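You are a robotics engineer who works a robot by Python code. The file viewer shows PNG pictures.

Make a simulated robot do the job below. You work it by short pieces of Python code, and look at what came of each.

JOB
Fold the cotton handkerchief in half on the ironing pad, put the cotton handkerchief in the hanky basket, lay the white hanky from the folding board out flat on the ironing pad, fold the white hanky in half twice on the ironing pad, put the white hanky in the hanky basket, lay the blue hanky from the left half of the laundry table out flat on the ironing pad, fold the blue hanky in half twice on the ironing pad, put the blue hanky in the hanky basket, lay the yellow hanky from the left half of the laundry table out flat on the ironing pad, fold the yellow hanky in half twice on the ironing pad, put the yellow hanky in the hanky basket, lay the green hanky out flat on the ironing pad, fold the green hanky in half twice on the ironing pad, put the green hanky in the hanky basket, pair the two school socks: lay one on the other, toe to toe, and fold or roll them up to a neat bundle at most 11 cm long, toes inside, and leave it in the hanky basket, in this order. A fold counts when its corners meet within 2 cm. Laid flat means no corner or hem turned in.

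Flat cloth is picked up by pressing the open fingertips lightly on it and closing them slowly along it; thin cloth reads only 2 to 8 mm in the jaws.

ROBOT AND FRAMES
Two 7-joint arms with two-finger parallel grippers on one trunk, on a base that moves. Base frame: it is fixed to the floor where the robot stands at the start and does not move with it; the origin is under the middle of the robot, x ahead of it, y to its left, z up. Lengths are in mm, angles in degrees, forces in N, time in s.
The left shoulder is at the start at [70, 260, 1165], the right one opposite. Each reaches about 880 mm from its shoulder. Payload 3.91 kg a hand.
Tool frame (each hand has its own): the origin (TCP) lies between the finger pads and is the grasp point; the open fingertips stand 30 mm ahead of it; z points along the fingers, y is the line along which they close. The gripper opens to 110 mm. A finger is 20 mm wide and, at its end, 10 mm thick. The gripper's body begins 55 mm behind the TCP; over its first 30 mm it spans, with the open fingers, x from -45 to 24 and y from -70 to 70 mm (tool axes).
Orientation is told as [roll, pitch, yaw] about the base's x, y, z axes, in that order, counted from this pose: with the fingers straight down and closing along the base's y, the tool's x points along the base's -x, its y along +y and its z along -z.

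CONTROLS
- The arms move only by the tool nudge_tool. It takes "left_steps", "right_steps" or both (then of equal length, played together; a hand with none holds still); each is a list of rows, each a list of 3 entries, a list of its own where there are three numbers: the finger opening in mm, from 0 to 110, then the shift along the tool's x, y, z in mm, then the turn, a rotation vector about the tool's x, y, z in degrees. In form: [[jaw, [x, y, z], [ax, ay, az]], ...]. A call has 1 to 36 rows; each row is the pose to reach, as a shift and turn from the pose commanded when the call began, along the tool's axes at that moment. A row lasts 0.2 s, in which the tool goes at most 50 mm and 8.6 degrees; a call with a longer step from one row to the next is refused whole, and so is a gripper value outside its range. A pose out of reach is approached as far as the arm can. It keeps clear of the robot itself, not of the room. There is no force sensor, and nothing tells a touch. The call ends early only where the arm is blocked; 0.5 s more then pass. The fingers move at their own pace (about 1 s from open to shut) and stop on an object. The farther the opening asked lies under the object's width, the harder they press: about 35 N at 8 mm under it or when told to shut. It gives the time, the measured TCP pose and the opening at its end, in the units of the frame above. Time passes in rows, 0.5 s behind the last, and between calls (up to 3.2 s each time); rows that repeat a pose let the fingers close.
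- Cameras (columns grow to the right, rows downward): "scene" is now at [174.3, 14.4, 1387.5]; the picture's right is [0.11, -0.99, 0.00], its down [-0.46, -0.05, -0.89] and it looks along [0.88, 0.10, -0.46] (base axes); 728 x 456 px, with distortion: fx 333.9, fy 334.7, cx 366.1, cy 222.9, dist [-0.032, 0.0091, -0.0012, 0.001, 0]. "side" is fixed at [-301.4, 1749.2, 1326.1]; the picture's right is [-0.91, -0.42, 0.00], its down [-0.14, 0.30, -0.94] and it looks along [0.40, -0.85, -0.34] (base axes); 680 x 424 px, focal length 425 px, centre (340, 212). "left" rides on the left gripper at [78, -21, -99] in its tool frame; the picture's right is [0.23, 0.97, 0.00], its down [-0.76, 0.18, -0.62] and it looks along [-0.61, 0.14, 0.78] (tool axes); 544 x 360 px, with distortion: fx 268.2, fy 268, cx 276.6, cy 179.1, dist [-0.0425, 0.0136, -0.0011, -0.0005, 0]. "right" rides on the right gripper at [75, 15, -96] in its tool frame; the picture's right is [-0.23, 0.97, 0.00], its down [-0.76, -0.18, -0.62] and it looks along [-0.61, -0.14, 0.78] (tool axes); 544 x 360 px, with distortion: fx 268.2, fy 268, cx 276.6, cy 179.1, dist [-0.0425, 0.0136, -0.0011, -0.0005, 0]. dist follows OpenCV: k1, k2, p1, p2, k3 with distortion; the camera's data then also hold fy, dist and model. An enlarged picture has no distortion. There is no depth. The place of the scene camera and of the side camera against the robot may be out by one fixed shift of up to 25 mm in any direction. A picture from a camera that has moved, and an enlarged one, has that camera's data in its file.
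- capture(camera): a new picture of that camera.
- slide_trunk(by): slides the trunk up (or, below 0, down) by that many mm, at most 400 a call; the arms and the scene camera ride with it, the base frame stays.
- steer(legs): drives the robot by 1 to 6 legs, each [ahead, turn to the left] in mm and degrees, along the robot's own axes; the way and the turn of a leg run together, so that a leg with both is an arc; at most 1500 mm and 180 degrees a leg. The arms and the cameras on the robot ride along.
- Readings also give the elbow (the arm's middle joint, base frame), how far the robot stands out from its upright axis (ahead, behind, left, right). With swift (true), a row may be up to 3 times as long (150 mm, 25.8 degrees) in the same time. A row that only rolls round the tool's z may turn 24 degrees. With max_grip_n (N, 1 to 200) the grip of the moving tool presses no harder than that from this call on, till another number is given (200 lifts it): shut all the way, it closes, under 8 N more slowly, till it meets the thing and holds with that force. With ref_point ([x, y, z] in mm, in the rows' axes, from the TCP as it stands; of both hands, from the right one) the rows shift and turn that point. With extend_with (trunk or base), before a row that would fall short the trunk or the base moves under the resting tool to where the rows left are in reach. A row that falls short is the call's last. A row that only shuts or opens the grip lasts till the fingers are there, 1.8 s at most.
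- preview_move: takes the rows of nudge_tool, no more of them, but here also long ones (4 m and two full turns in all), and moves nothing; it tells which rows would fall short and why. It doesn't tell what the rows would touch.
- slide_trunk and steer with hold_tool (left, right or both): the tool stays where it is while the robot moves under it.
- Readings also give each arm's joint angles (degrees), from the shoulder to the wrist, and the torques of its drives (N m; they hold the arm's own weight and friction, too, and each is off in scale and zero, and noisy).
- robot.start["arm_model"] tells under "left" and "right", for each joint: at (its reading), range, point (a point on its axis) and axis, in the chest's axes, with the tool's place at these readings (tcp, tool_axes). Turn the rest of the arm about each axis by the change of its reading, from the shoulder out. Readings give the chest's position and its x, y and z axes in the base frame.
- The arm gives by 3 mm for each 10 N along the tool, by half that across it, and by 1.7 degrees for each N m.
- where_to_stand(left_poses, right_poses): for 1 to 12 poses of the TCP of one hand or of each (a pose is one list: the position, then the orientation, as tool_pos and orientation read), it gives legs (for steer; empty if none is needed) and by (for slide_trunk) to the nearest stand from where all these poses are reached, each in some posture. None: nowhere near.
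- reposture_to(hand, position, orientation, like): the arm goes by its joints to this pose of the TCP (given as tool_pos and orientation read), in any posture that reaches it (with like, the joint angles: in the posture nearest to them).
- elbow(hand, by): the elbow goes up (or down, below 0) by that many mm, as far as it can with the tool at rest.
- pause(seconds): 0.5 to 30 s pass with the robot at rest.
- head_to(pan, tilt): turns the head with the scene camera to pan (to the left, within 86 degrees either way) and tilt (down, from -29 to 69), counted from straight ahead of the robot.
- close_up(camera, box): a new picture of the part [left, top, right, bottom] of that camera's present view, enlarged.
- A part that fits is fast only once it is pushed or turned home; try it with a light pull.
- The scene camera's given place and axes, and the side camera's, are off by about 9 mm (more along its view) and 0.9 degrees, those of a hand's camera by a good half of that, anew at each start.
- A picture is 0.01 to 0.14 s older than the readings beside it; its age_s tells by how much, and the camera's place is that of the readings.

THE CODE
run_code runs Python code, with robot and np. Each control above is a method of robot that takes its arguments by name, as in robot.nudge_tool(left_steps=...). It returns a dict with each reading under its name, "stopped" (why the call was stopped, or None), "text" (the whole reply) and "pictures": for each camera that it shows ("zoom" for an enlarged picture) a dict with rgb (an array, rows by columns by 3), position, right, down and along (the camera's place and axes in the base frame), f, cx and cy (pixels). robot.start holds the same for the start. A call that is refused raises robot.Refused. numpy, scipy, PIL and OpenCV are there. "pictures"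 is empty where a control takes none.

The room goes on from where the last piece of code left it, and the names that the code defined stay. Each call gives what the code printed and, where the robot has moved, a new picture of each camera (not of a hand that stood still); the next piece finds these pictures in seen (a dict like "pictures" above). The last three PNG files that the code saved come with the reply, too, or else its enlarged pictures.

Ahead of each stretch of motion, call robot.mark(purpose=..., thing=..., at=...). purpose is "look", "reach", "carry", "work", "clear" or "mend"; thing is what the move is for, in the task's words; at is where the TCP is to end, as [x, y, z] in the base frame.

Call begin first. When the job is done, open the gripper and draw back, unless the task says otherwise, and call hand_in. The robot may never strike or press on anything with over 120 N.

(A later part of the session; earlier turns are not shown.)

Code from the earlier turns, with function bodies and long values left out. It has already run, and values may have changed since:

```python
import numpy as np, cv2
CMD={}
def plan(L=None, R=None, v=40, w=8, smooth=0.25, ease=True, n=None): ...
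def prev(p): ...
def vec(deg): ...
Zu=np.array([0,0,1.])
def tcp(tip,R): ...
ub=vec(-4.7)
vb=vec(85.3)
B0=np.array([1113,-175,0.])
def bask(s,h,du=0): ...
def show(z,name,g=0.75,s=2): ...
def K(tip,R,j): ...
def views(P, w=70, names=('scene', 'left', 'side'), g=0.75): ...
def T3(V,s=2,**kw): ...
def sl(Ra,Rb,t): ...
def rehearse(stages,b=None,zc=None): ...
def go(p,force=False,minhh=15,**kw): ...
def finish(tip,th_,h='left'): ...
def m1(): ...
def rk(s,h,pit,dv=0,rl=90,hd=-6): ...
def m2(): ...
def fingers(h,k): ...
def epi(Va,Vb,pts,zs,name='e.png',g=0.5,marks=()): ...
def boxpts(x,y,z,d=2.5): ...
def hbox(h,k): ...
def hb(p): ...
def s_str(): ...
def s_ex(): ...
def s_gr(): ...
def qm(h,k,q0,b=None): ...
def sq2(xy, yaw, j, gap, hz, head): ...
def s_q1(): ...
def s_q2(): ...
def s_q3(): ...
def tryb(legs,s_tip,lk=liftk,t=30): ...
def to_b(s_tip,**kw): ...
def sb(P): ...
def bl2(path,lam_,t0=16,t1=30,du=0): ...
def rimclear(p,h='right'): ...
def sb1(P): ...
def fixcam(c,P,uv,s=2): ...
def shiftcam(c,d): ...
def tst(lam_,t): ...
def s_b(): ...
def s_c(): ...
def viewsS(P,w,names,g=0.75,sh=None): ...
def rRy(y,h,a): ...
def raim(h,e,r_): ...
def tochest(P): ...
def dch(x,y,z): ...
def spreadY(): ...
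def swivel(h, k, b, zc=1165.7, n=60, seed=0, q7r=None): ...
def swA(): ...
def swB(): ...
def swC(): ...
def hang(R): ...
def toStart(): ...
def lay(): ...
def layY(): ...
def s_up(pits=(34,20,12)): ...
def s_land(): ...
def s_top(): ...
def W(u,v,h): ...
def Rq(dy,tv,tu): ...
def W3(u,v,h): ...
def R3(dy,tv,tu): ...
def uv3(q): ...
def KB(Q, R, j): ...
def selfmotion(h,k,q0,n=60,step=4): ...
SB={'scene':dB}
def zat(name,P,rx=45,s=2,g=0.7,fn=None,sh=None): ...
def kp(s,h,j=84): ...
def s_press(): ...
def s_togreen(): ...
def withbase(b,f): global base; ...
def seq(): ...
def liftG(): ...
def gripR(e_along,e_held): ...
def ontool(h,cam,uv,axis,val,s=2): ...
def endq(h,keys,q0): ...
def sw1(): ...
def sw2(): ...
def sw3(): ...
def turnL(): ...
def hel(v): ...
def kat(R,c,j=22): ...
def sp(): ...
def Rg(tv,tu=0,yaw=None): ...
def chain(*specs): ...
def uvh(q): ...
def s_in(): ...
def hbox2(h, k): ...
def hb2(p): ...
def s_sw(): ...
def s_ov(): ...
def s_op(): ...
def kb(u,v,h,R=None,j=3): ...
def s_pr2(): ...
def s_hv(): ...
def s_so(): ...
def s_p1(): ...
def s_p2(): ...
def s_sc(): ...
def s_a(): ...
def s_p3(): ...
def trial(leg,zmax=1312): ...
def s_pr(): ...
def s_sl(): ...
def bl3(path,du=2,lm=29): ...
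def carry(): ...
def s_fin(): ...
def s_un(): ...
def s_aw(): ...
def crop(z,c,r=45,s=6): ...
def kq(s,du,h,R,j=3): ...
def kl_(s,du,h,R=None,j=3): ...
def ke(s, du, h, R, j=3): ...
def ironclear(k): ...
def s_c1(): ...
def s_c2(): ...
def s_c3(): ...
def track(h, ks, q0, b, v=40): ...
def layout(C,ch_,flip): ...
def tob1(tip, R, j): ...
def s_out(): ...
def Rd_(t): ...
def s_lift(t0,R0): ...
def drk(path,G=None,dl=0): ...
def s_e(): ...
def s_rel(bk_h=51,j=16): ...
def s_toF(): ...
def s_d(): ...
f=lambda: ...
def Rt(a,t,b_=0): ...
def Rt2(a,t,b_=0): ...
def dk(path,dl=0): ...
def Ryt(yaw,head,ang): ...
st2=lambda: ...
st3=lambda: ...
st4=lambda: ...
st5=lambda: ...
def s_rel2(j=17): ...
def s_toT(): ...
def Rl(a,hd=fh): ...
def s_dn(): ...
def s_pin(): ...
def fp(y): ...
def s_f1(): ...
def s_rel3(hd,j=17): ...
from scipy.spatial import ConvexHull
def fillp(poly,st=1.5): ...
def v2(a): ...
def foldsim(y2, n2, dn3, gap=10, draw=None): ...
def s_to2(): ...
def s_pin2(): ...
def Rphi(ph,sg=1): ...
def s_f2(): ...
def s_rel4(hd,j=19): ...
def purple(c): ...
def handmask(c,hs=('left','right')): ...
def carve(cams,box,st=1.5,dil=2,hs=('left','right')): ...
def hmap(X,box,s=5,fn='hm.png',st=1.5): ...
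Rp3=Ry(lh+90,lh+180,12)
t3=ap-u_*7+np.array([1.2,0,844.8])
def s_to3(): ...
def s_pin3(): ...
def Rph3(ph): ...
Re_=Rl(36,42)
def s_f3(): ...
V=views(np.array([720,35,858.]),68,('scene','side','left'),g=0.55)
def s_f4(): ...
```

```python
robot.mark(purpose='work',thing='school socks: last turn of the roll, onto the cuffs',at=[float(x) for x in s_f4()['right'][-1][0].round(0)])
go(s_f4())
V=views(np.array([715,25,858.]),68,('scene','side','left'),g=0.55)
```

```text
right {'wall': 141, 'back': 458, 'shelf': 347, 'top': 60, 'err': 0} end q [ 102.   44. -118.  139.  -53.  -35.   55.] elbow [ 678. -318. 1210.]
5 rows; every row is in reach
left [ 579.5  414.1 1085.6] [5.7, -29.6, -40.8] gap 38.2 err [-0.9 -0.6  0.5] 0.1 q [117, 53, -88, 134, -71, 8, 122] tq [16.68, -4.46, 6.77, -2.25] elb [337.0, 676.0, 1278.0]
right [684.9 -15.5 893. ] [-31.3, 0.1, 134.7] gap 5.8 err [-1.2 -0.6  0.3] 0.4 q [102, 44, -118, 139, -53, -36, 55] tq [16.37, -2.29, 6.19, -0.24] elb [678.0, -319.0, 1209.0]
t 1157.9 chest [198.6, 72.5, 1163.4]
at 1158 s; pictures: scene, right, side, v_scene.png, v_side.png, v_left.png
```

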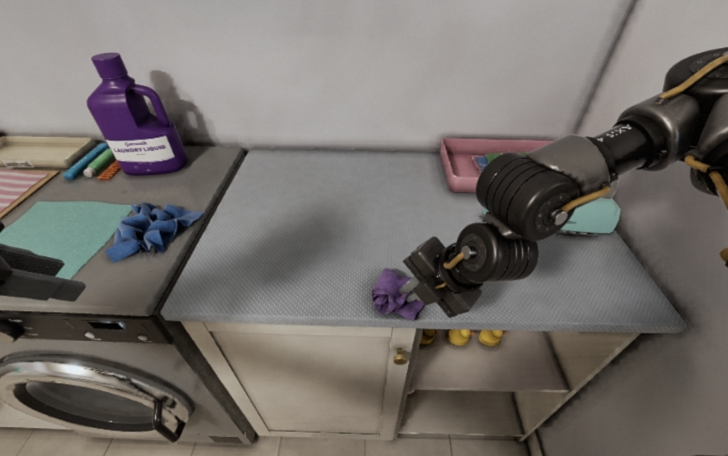

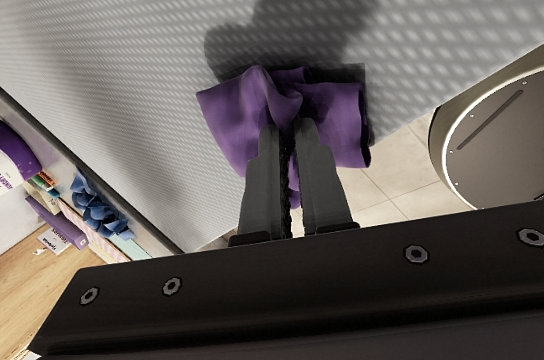

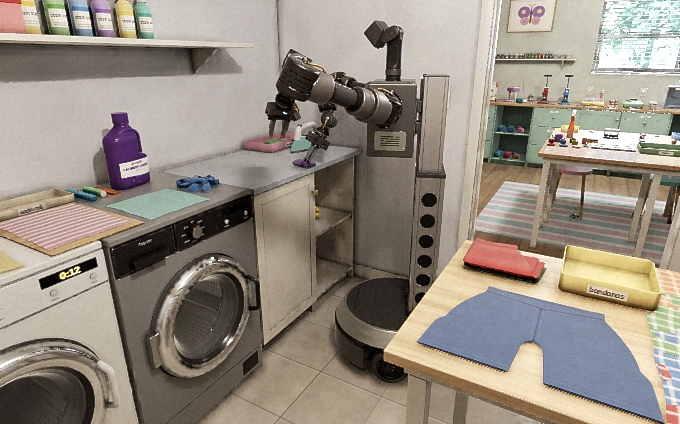

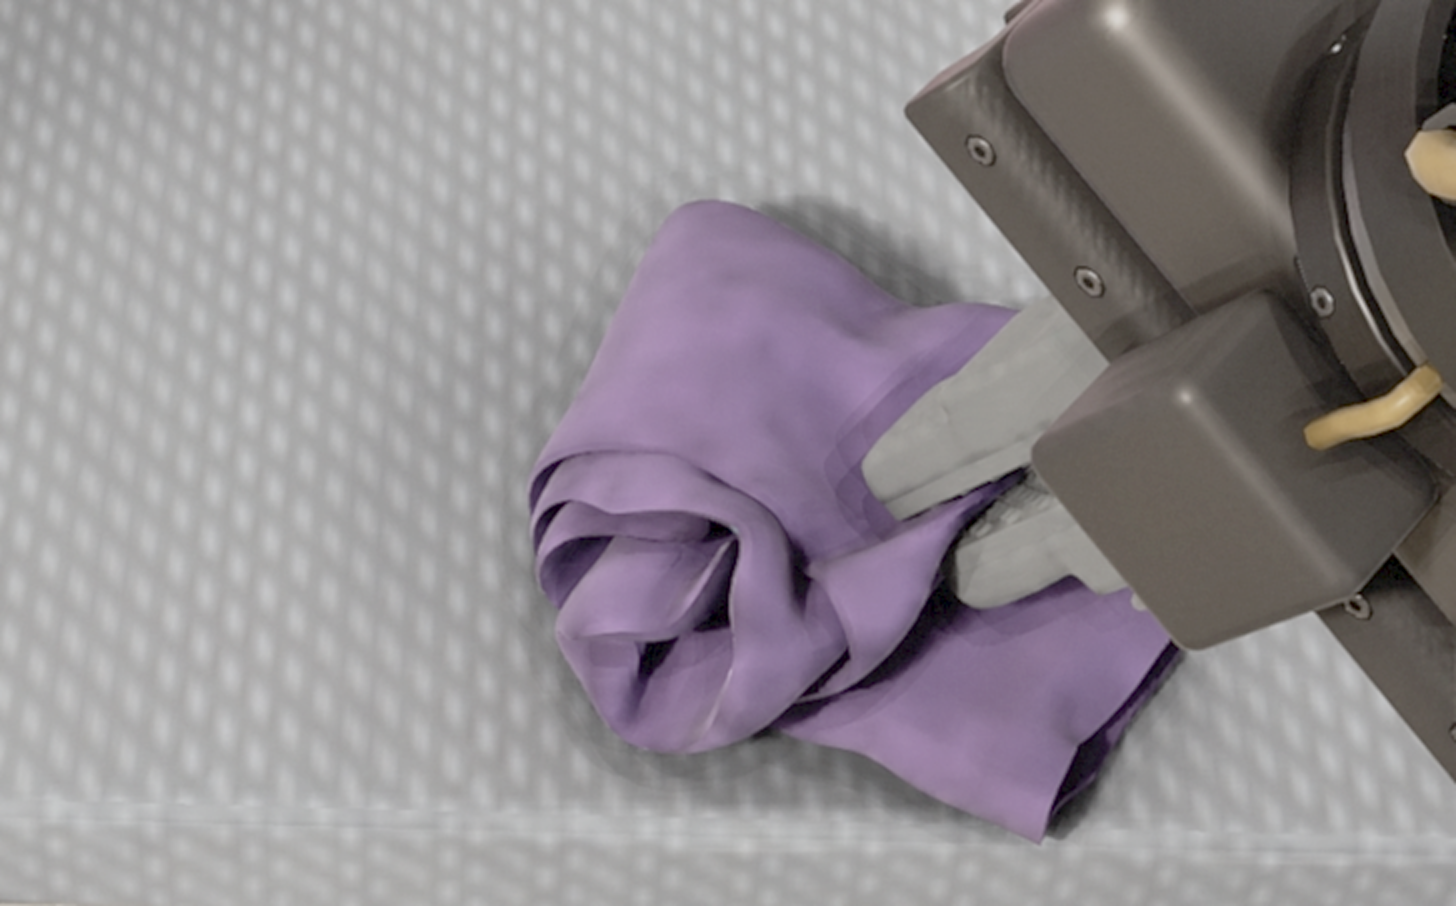

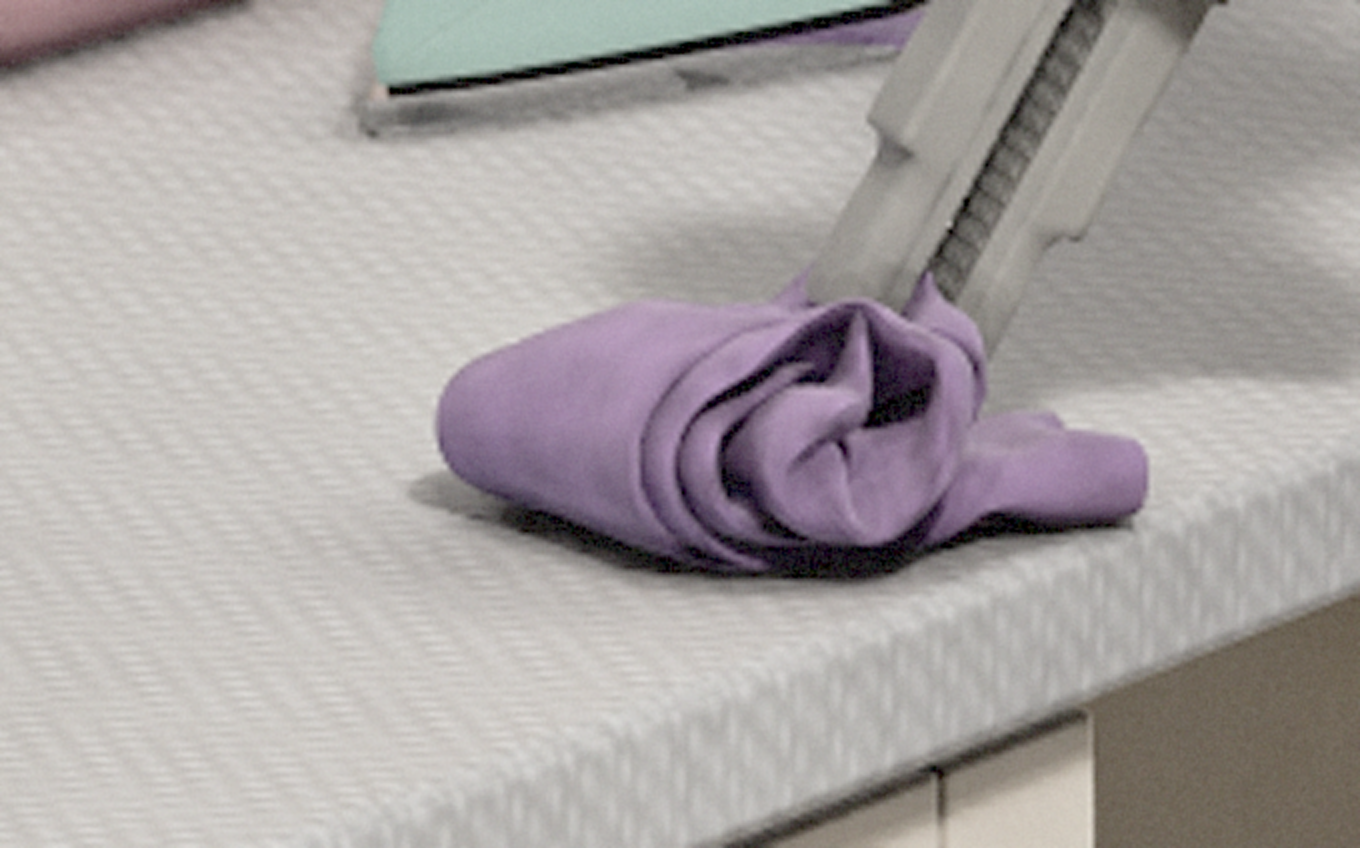

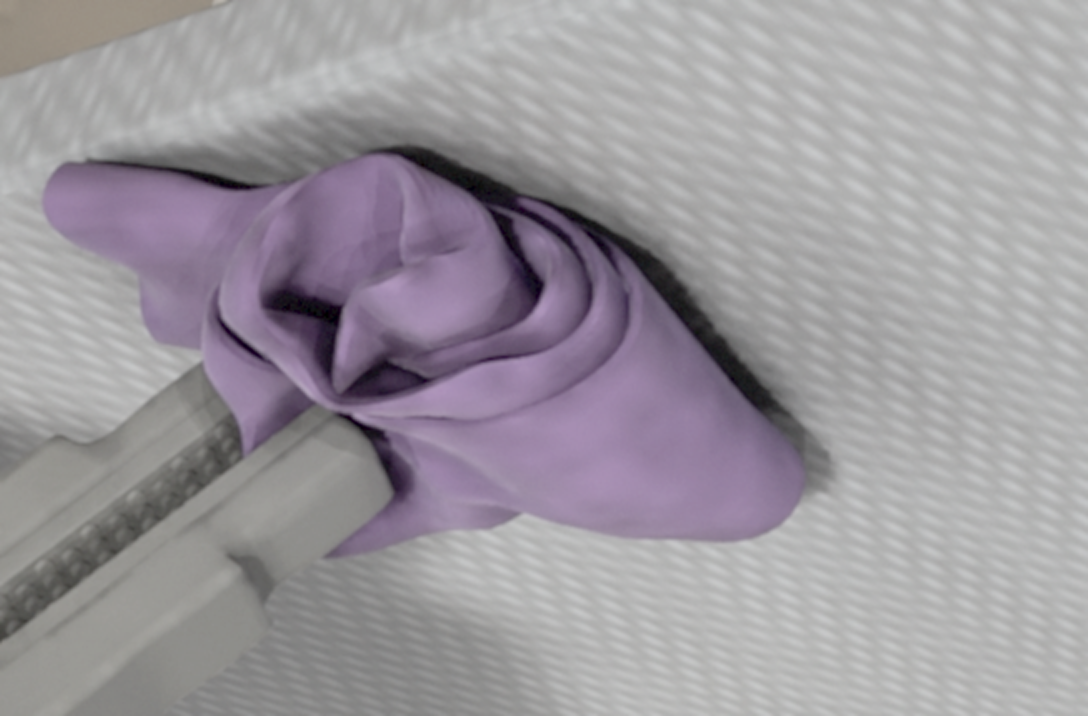

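```python
def s_f5(): return plan(R=[K((718,-5,869),Rl(31,58),0),K((742,-10,869),Rl(31,76),0)],v=8,w=5)
rehearse([('f5',s_f5)])
robot.mark(purpose='work',thing="school socks: draw the roll back from the pad's edge",at=[float(x) for x in s_f5()['right'][-1][0].round(0)])
go(s_f5())
V=views(np.array([738,12,858.]),68,('scene','side','left'),g=0.55)
```

```text
f5 8 rows, hh 389
right {'wall': 82, 'back': 398, 'shelf': 338, 'top': 60, 'err': 0} end q [  99.   55. -113.  121.  -43.   -5.    2.] elbow [ 647. -375. 1191.]
   right margin [69, 69, 30, 6, 32, 82, 123] err 0.1
right {'wall': 82, 'back': 398, 'shelf': 338, 'top': 60, 'err': 0} end q [  99.   55. -113.  121.  -43.   -5.    2.] elbow [ 647. -375. 1191.]
8 rows; every row is in reach
left [ 579.7  414.1 1085.5] [5.7, -29.6, -40.8] gap 38.2 err [-0.7 -0.6  0.4] 0.1 q [117, 53, -88, 134, -71, 8, 122] tq [17.22, -4.42, 8.3, -1.7] elb [337.0, 675.0, 1277.0]
right [737.7 -25.4 895.9] [-31.2, -0.1, 165.9] gap 5.8 err [-0.6 -0.4  1.2] 0.2 q [100, 55, -114, 121, -42, -5, 2] tq [16.65, -2.89, 7.29, -0.04] elb [646.0, -376.0, 1191.0]
t 1159.9 chest [198.8, 72.5, 1162.8]
at 1163 s; pictures: scene, right, side, v_scene.png, v_side.png, v_left.png
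```

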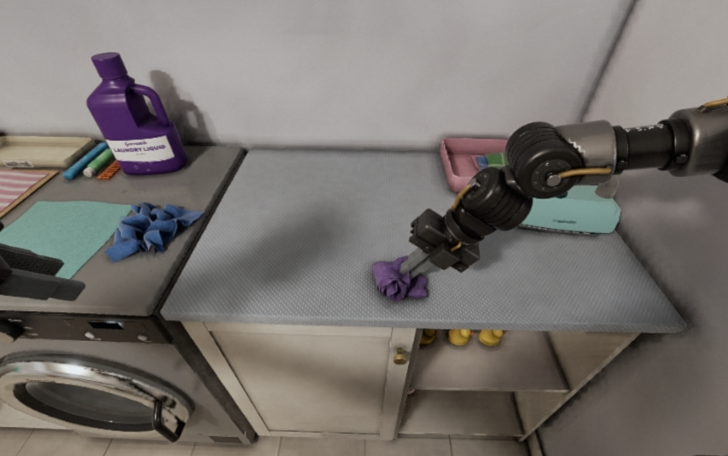

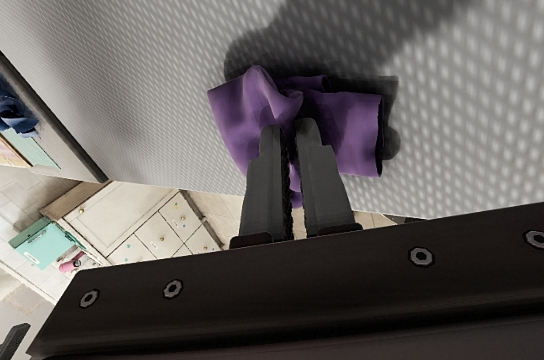

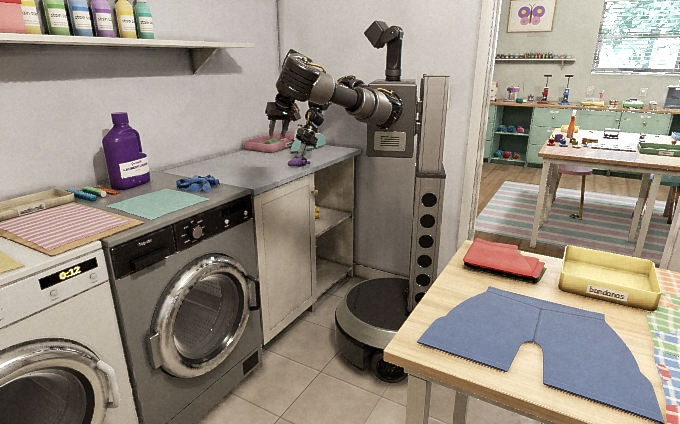

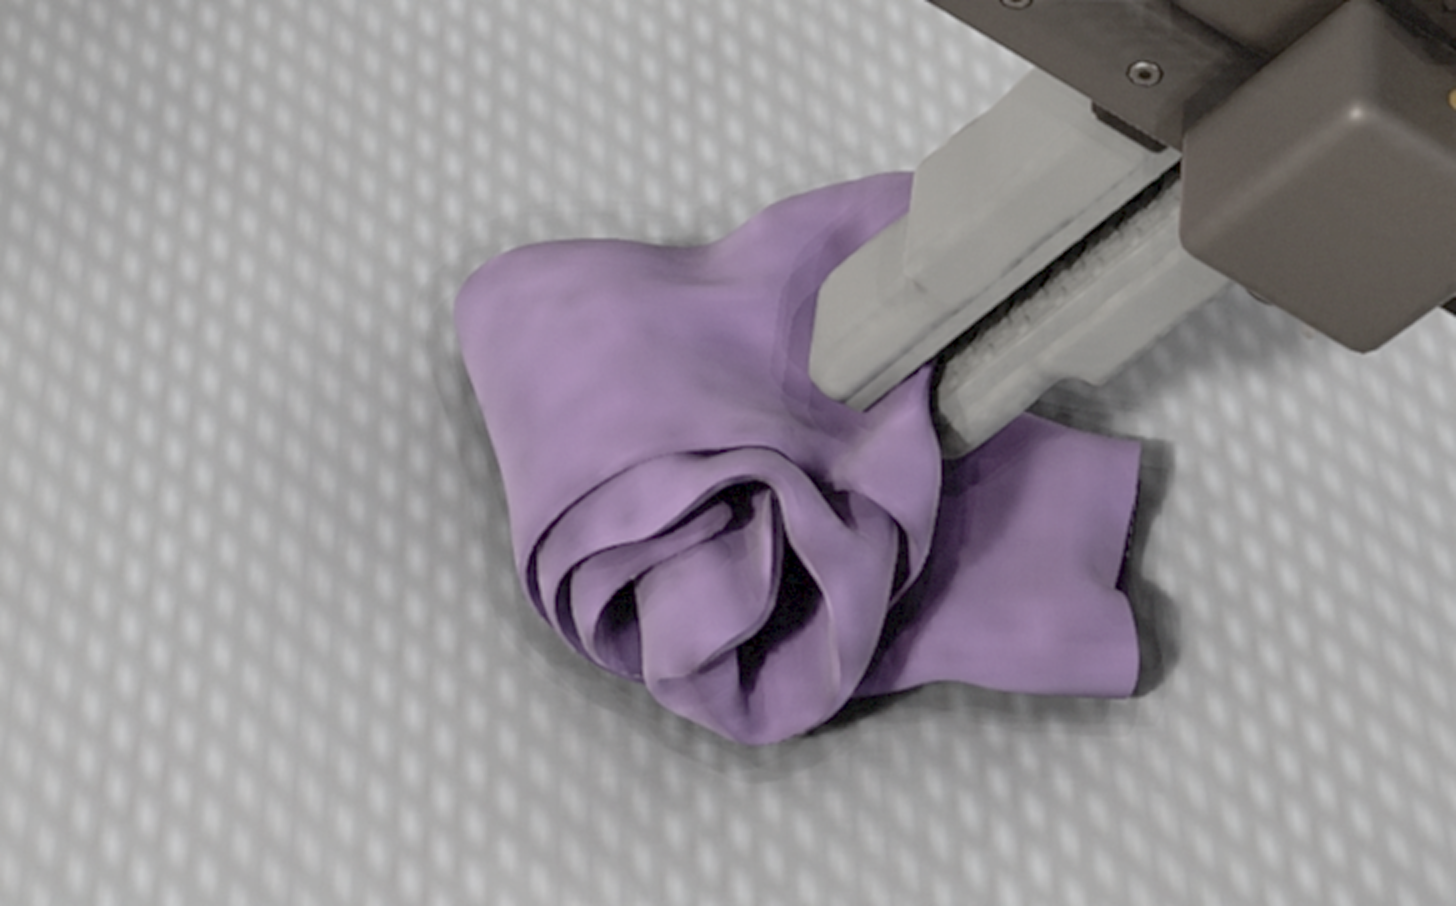

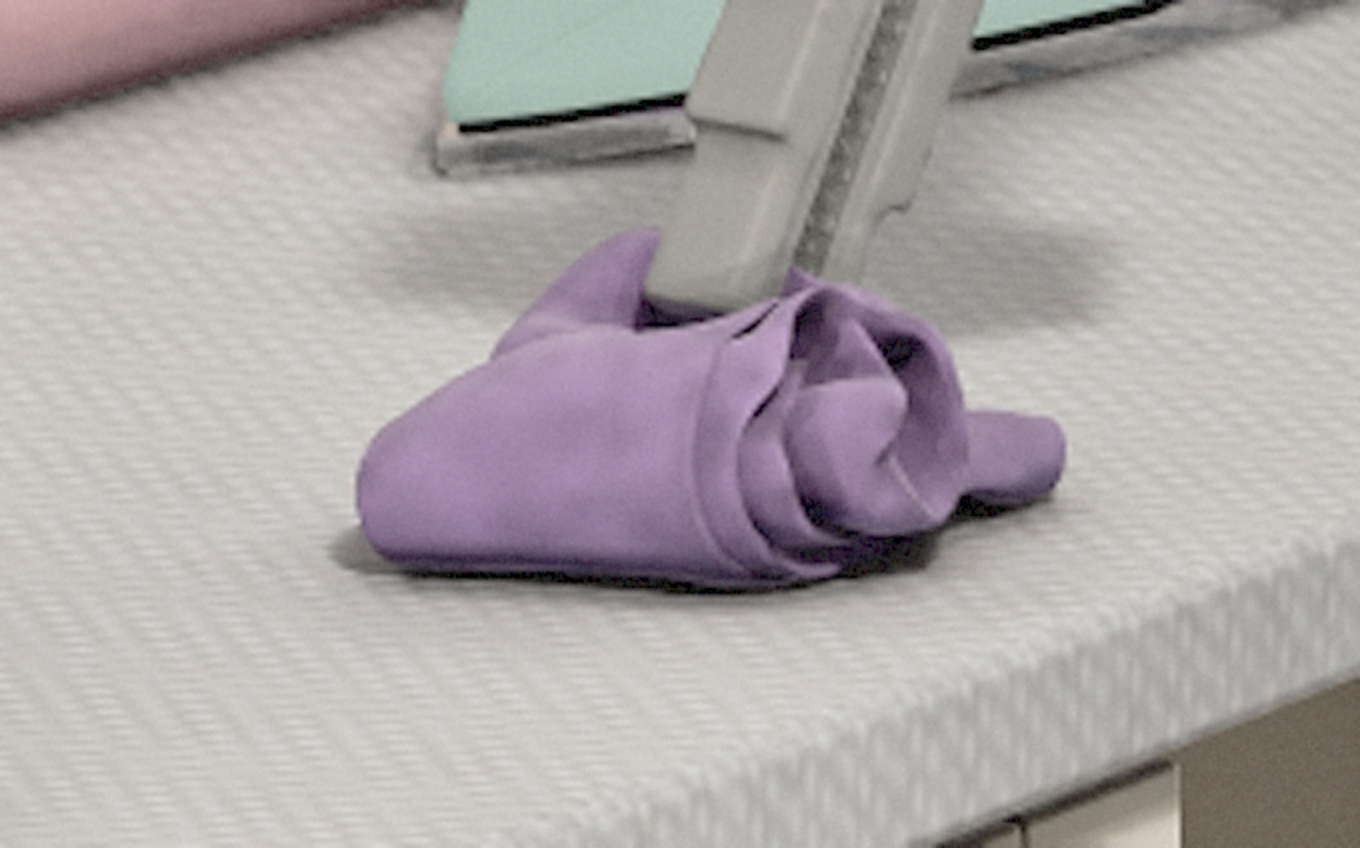

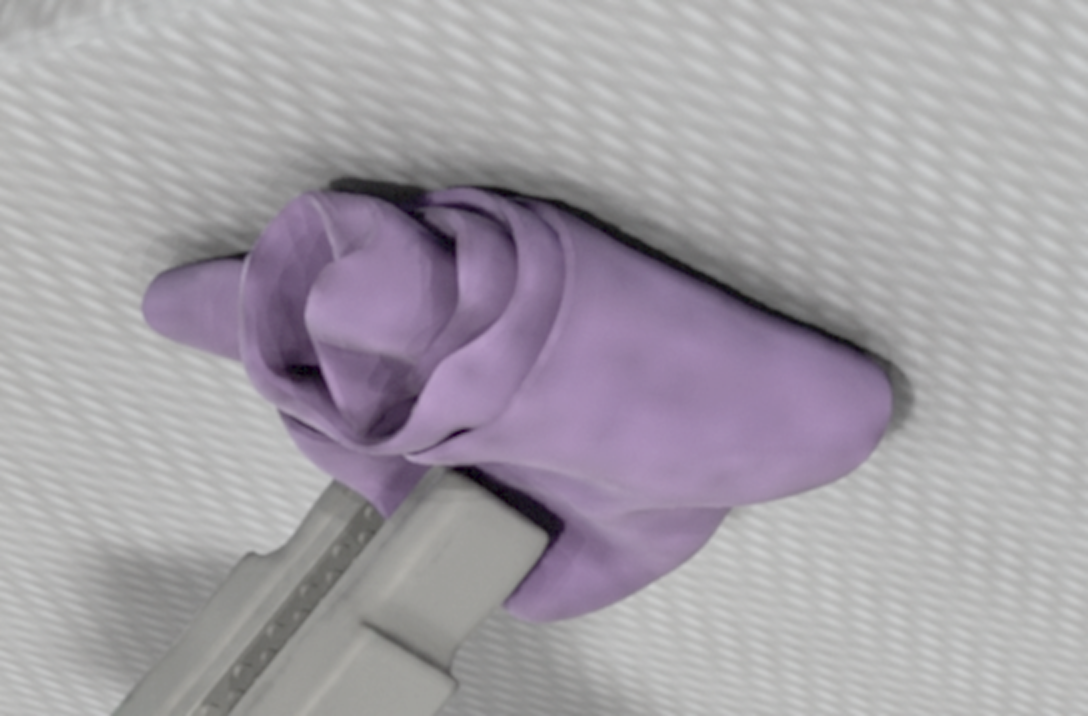

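```python
def s_rel5(hd,j=20):
    P,R=CMD['right'];n=R[:,1]*np.sign(R[2,1]);P1=P+n*(j/2-2.9)*0.5;bk=-vec(hd)
    return {'right':[(P1,R,j),(P1+bk*4+Zu*3,R,j),(P1+bk*11+Zu*10,R,j),(P1+bk*17+Zu*21,R,j),(P1+bk*19+Zu*34,R,j)]}
rehearse([('rel',lambda:s_rel5(76))]);p=s_rel5(76)
robot.mark(purpose='clear',thing='sock roll',at=[float(x) for x in p['right'][-1][0].round(0)])
go(p)
V=views(np.array([742,8,858.]),68,('scene','side','left','right'),g=0.55)
show(V['scene'],'v_scene.png',0.55,2)
```

```text
rel 5 rows, hh 412
right {'wall': 63, 'back': 398, 'shelf': 326, 'top': 64, 'err': 0} end q [ 105.   58. -113.  124.  -46.   -1.    4.] elbow [ 632. -392. 1210.]
   right margin [65, 77, 33, 20, 38, 110, 168] err 0.3
right {'wall': 63, 'back': 398, 'shelf': 326, 'top': 64, 'err': 0} end q [ 105.   58. -113.  124.  -46.   -1.    4.] elbow [ 632. -392. 1210.]
5 rows; every row is in reach
left [ 579.4  414.2 1085.4] [5.7, -29.6, -40.8] gap 38.2 err [-1.  -0.5  0.3] 0.1 q [116, 53, -88, 134, -71, 8, 122] tq [17.31, -3.57, 8.1, -1.65] elb [337.0, 676.0, 1278.0]
right [733.5 -41.1 931.4] [-31.2, -0.1, 165.9] gap 19.7 err [-0.9 -0.6  0.9] 0.2 q [105, 58, -113, 124, -46, -1, 4] tq [16.65, -3.04, 7.82, -0.54] elb [631.0, -393.0, 1213.0]
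t 1164.0 chest [198.6, 72.6, 1165.2]
at 1164 s; pictures: scene, right, side, v_left.png, v_right.png, v_scene.png
```

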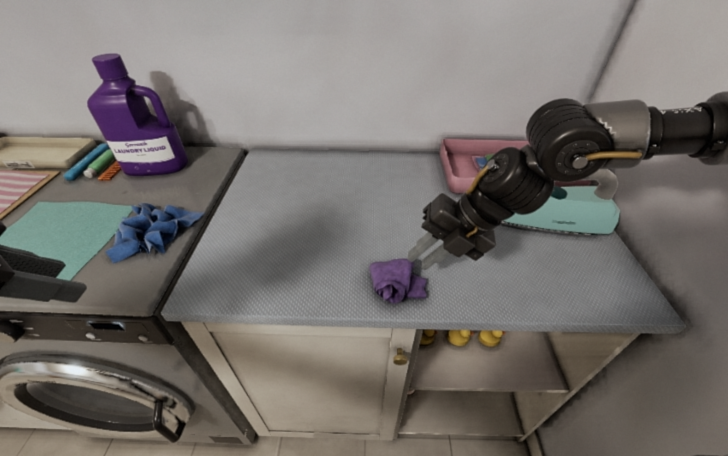

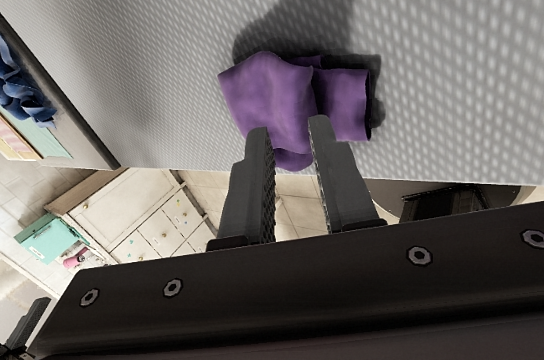

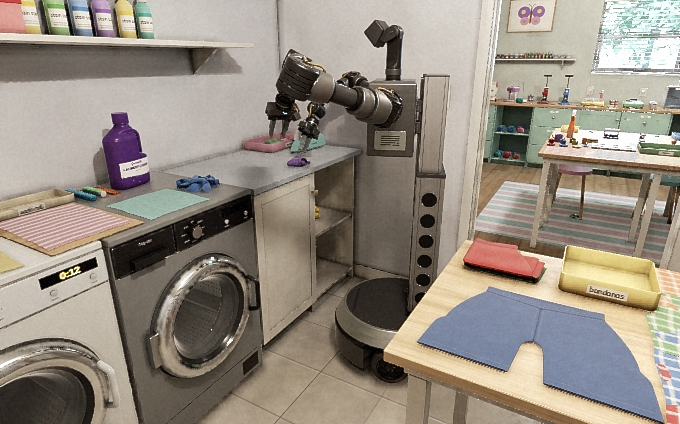

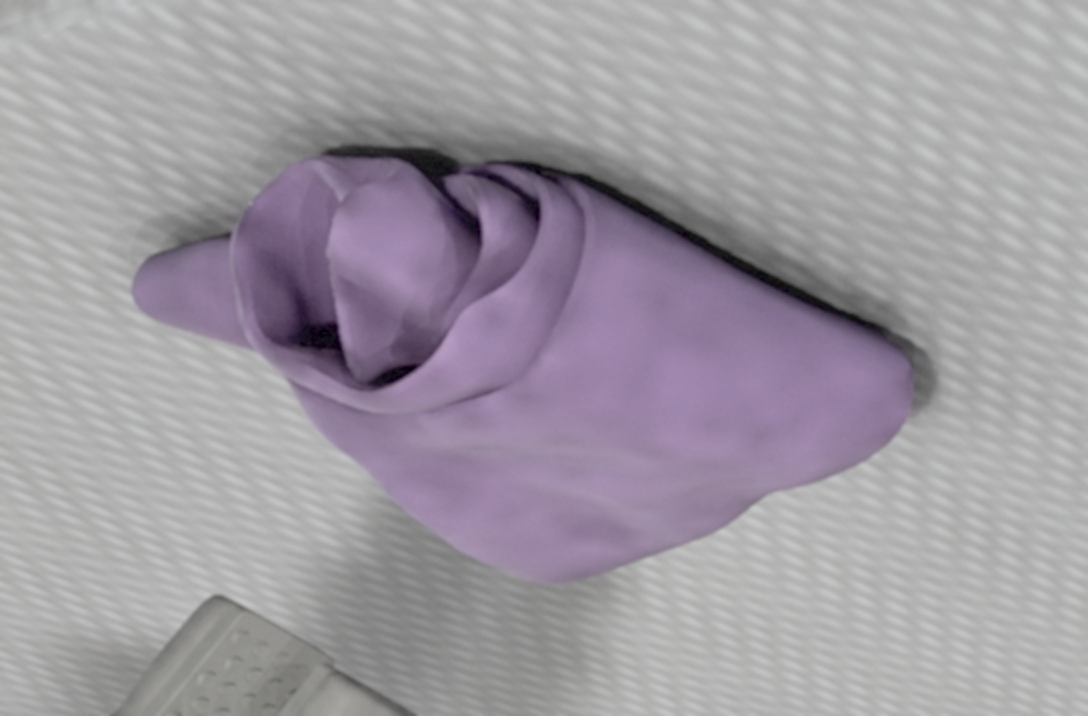

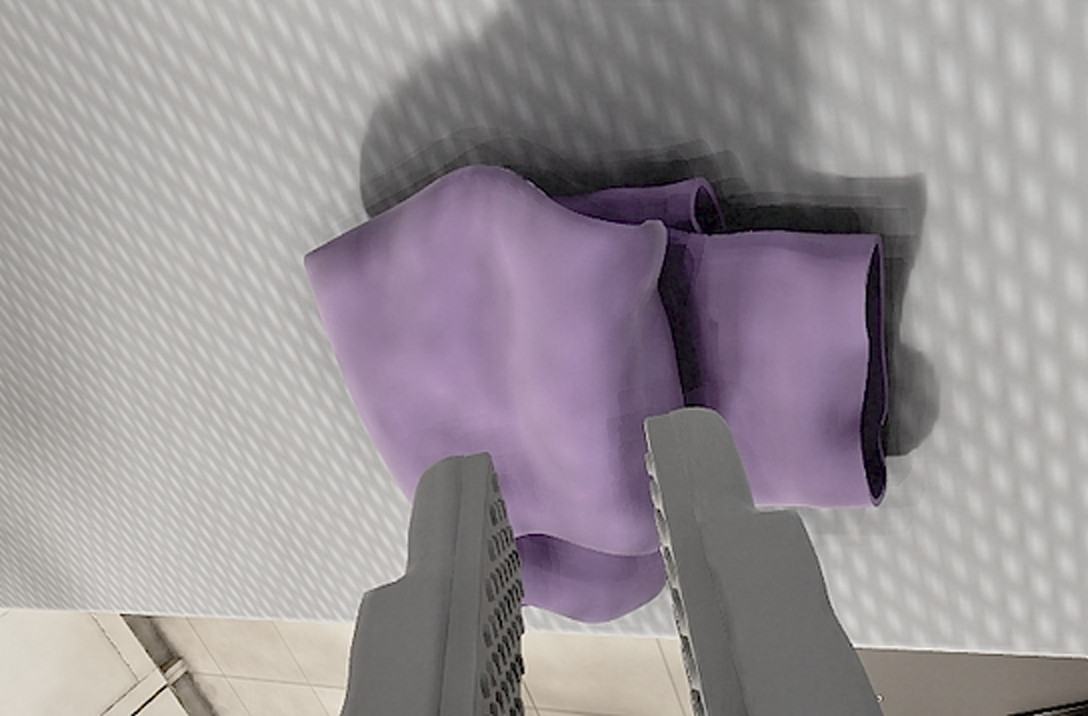

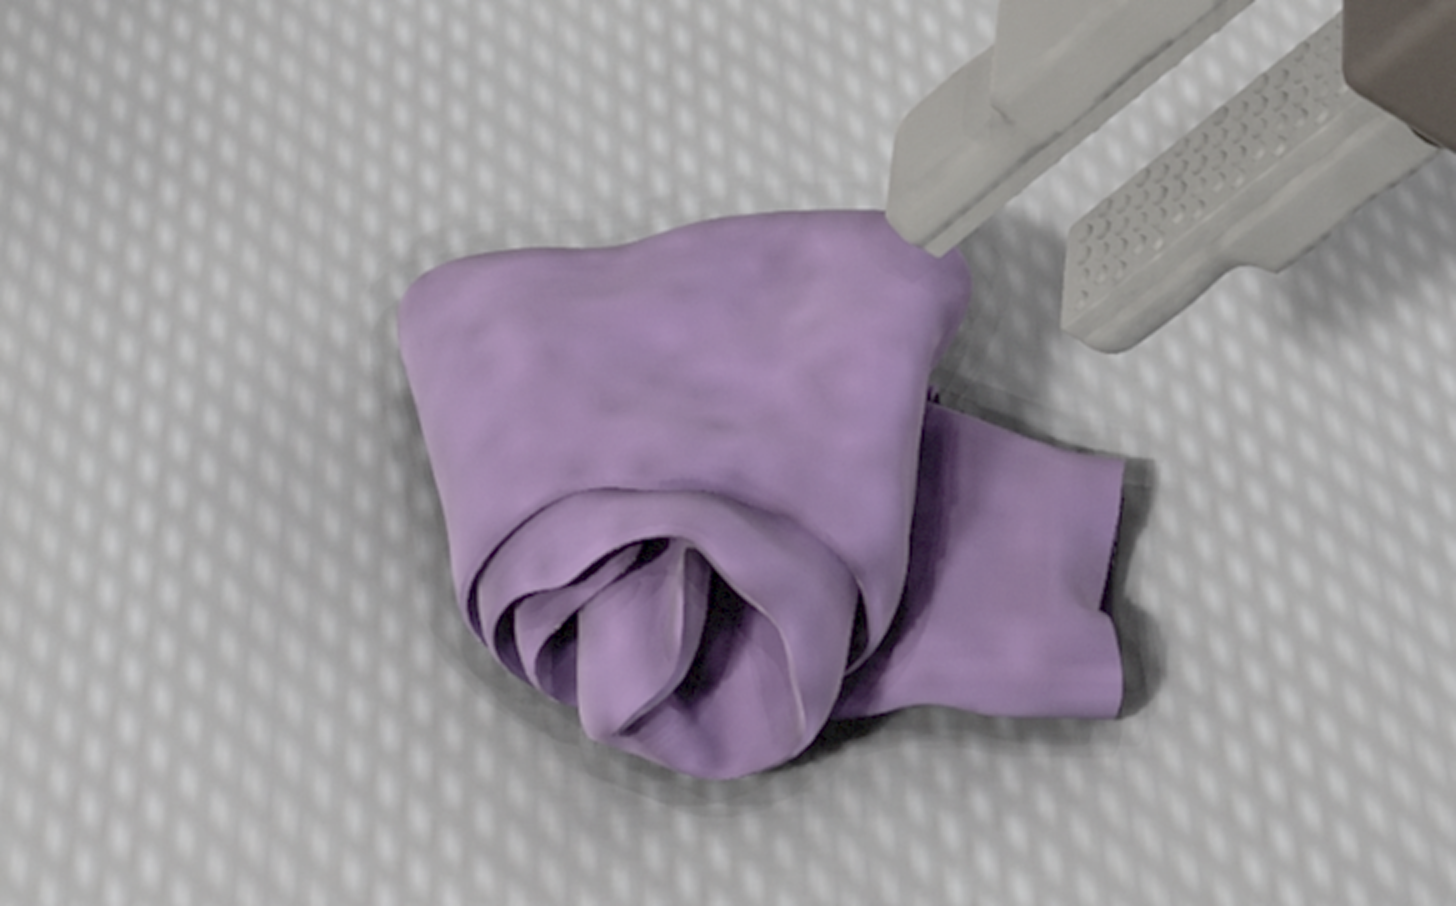

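```python
box=((670,820),(-70,80),(840,900));X=carve(list(V.values()),box,dil=1);hmap(X,box,s=6)
from scipy.ndimage import label
def biggest(X,st=1.5):
    I=np.round((X-X.min(0))/st).astype(int);A=np.zeros(I.max(0)+1,bool);A[tuple(I.T)]=1;L,n=label(A);l=L[tuple(I.T)];return X[l==np.bincount(l).argmax()]
def sizes(X):
    h=X[ConvexHull(X).vertices];D=np.linalg.norm(h[:,None]-h[None],axis=2);i,j=np.unravel_index(D.argmax(),D.shape);c=X-X.mean(0);vt=np.linalg.svd(c,full_matrices=False)[2]
    print('max pair',D.max().round(),h[i],h[j],'pca',np.ptp(c@vt.T,axis=0).round(),'centre',X.mean(0).round(),'top',X[:,2].max())
X=biggest(X);sizes(X)
for nm,kw in[('rear far',dict(scene=(402,305),left=(912,385),right=(305,260))),('front far',dict(scene=(968,280),right=(655,222))),('cuff near',dict(scene=(1120,690),right=(878,503),left=(135,290))),('cuff far',dict(scene=(1125,460),right=(877,238))),('N cuff far',dict(scene=(935,388),right=(705,180)))]:
    q,e=T3(V,**kw);print(nm,q.round(0),e)
show(V['side'],'v_side.png',0.55,2)
```

```text
max pair 129.0 [686.5  53.  894. ] [745. -52. 846.] pca [127. 106.  55.] centre [733.  11. 862.] top 898.5
rear far [775.  55. 856.] [0.5, 0.7, 0.2]
front far [763. -30. 870.] [1.3, 1.3]
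cuff near [701. -43. 853.] [1.0, 0.8, 1.1]
cuff far [745. -52. 848.] [0.6, 0.6]
N cuff far [762. -27. 846.] [1.3, 1.3]
at 1164 s; pictures: hm.png, v_side.png
```

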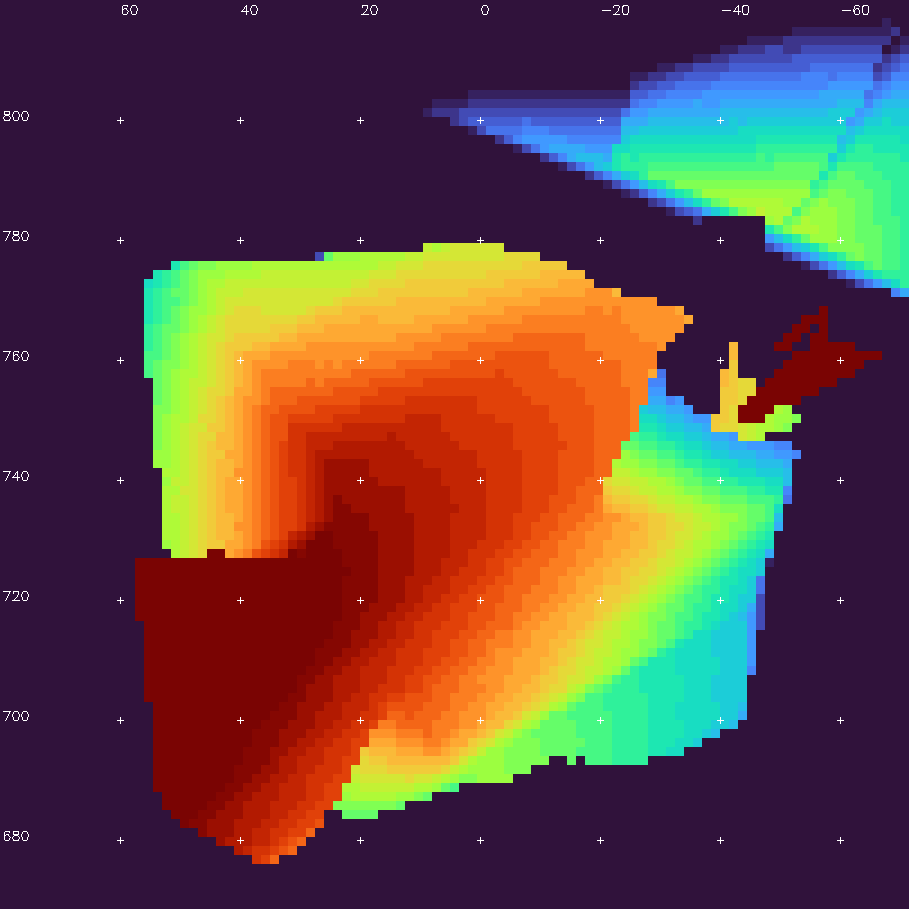

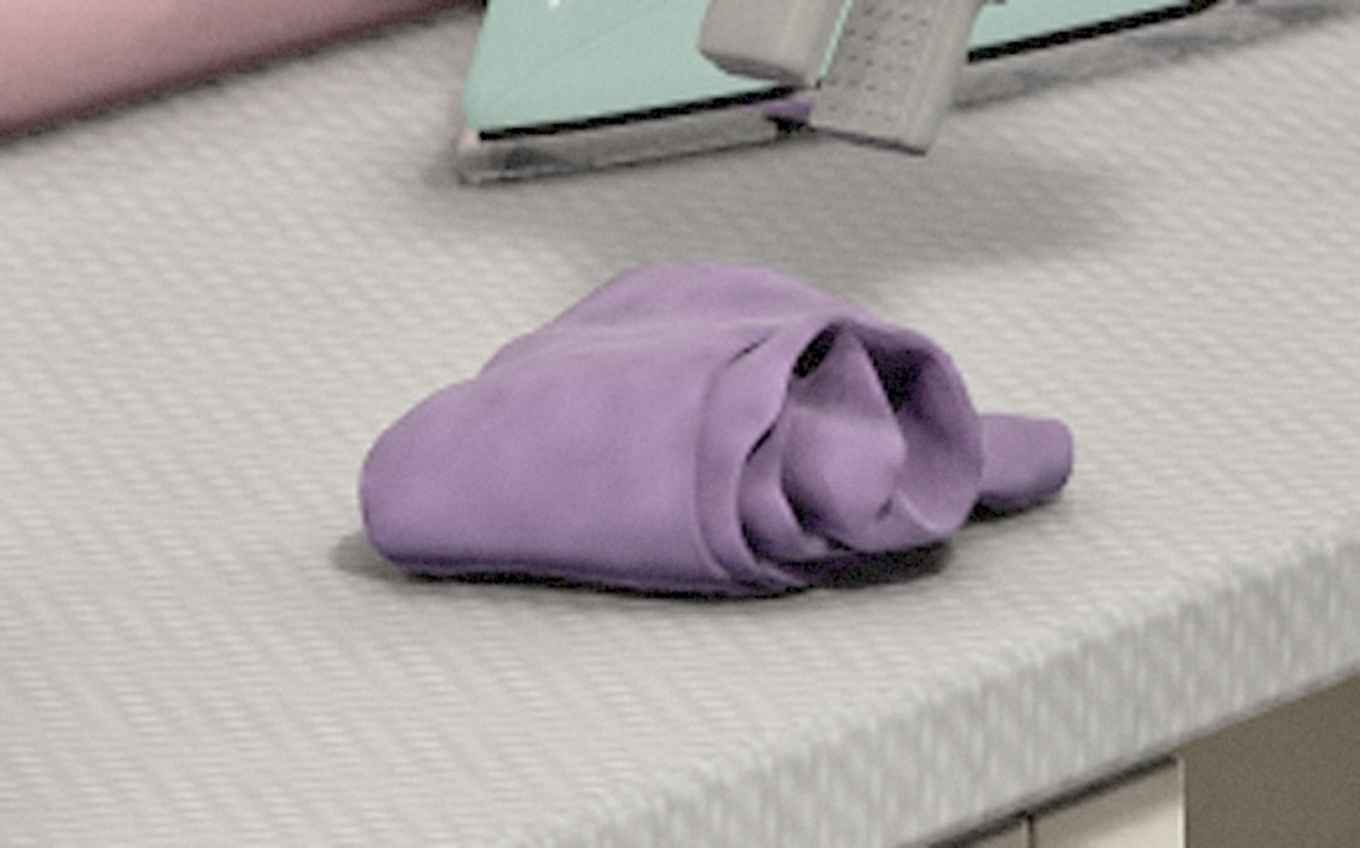

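```python
print(B0,vb,ub,SB)
print(bask(50,0,0),bask(50,0,96),bask(50,0,-96))
Zb=views(bask(110,20,0),120,('scene','side'),g=0.6)
```

```text
[1113. -175.    0.] [0.08193851 0.99663739 0.        ] [ 0.99663739 -0.08193851  0.        ] {'scene': array([-3., -1., -3.])}
[1108.90307457 -224.83186934  843.        ] [1204.5802637  -232.69796617  843.        ] [1013.22588543 -216.96577251  843.        ]
at 1164 s; pictures: v_scene.png, v_side.png
```

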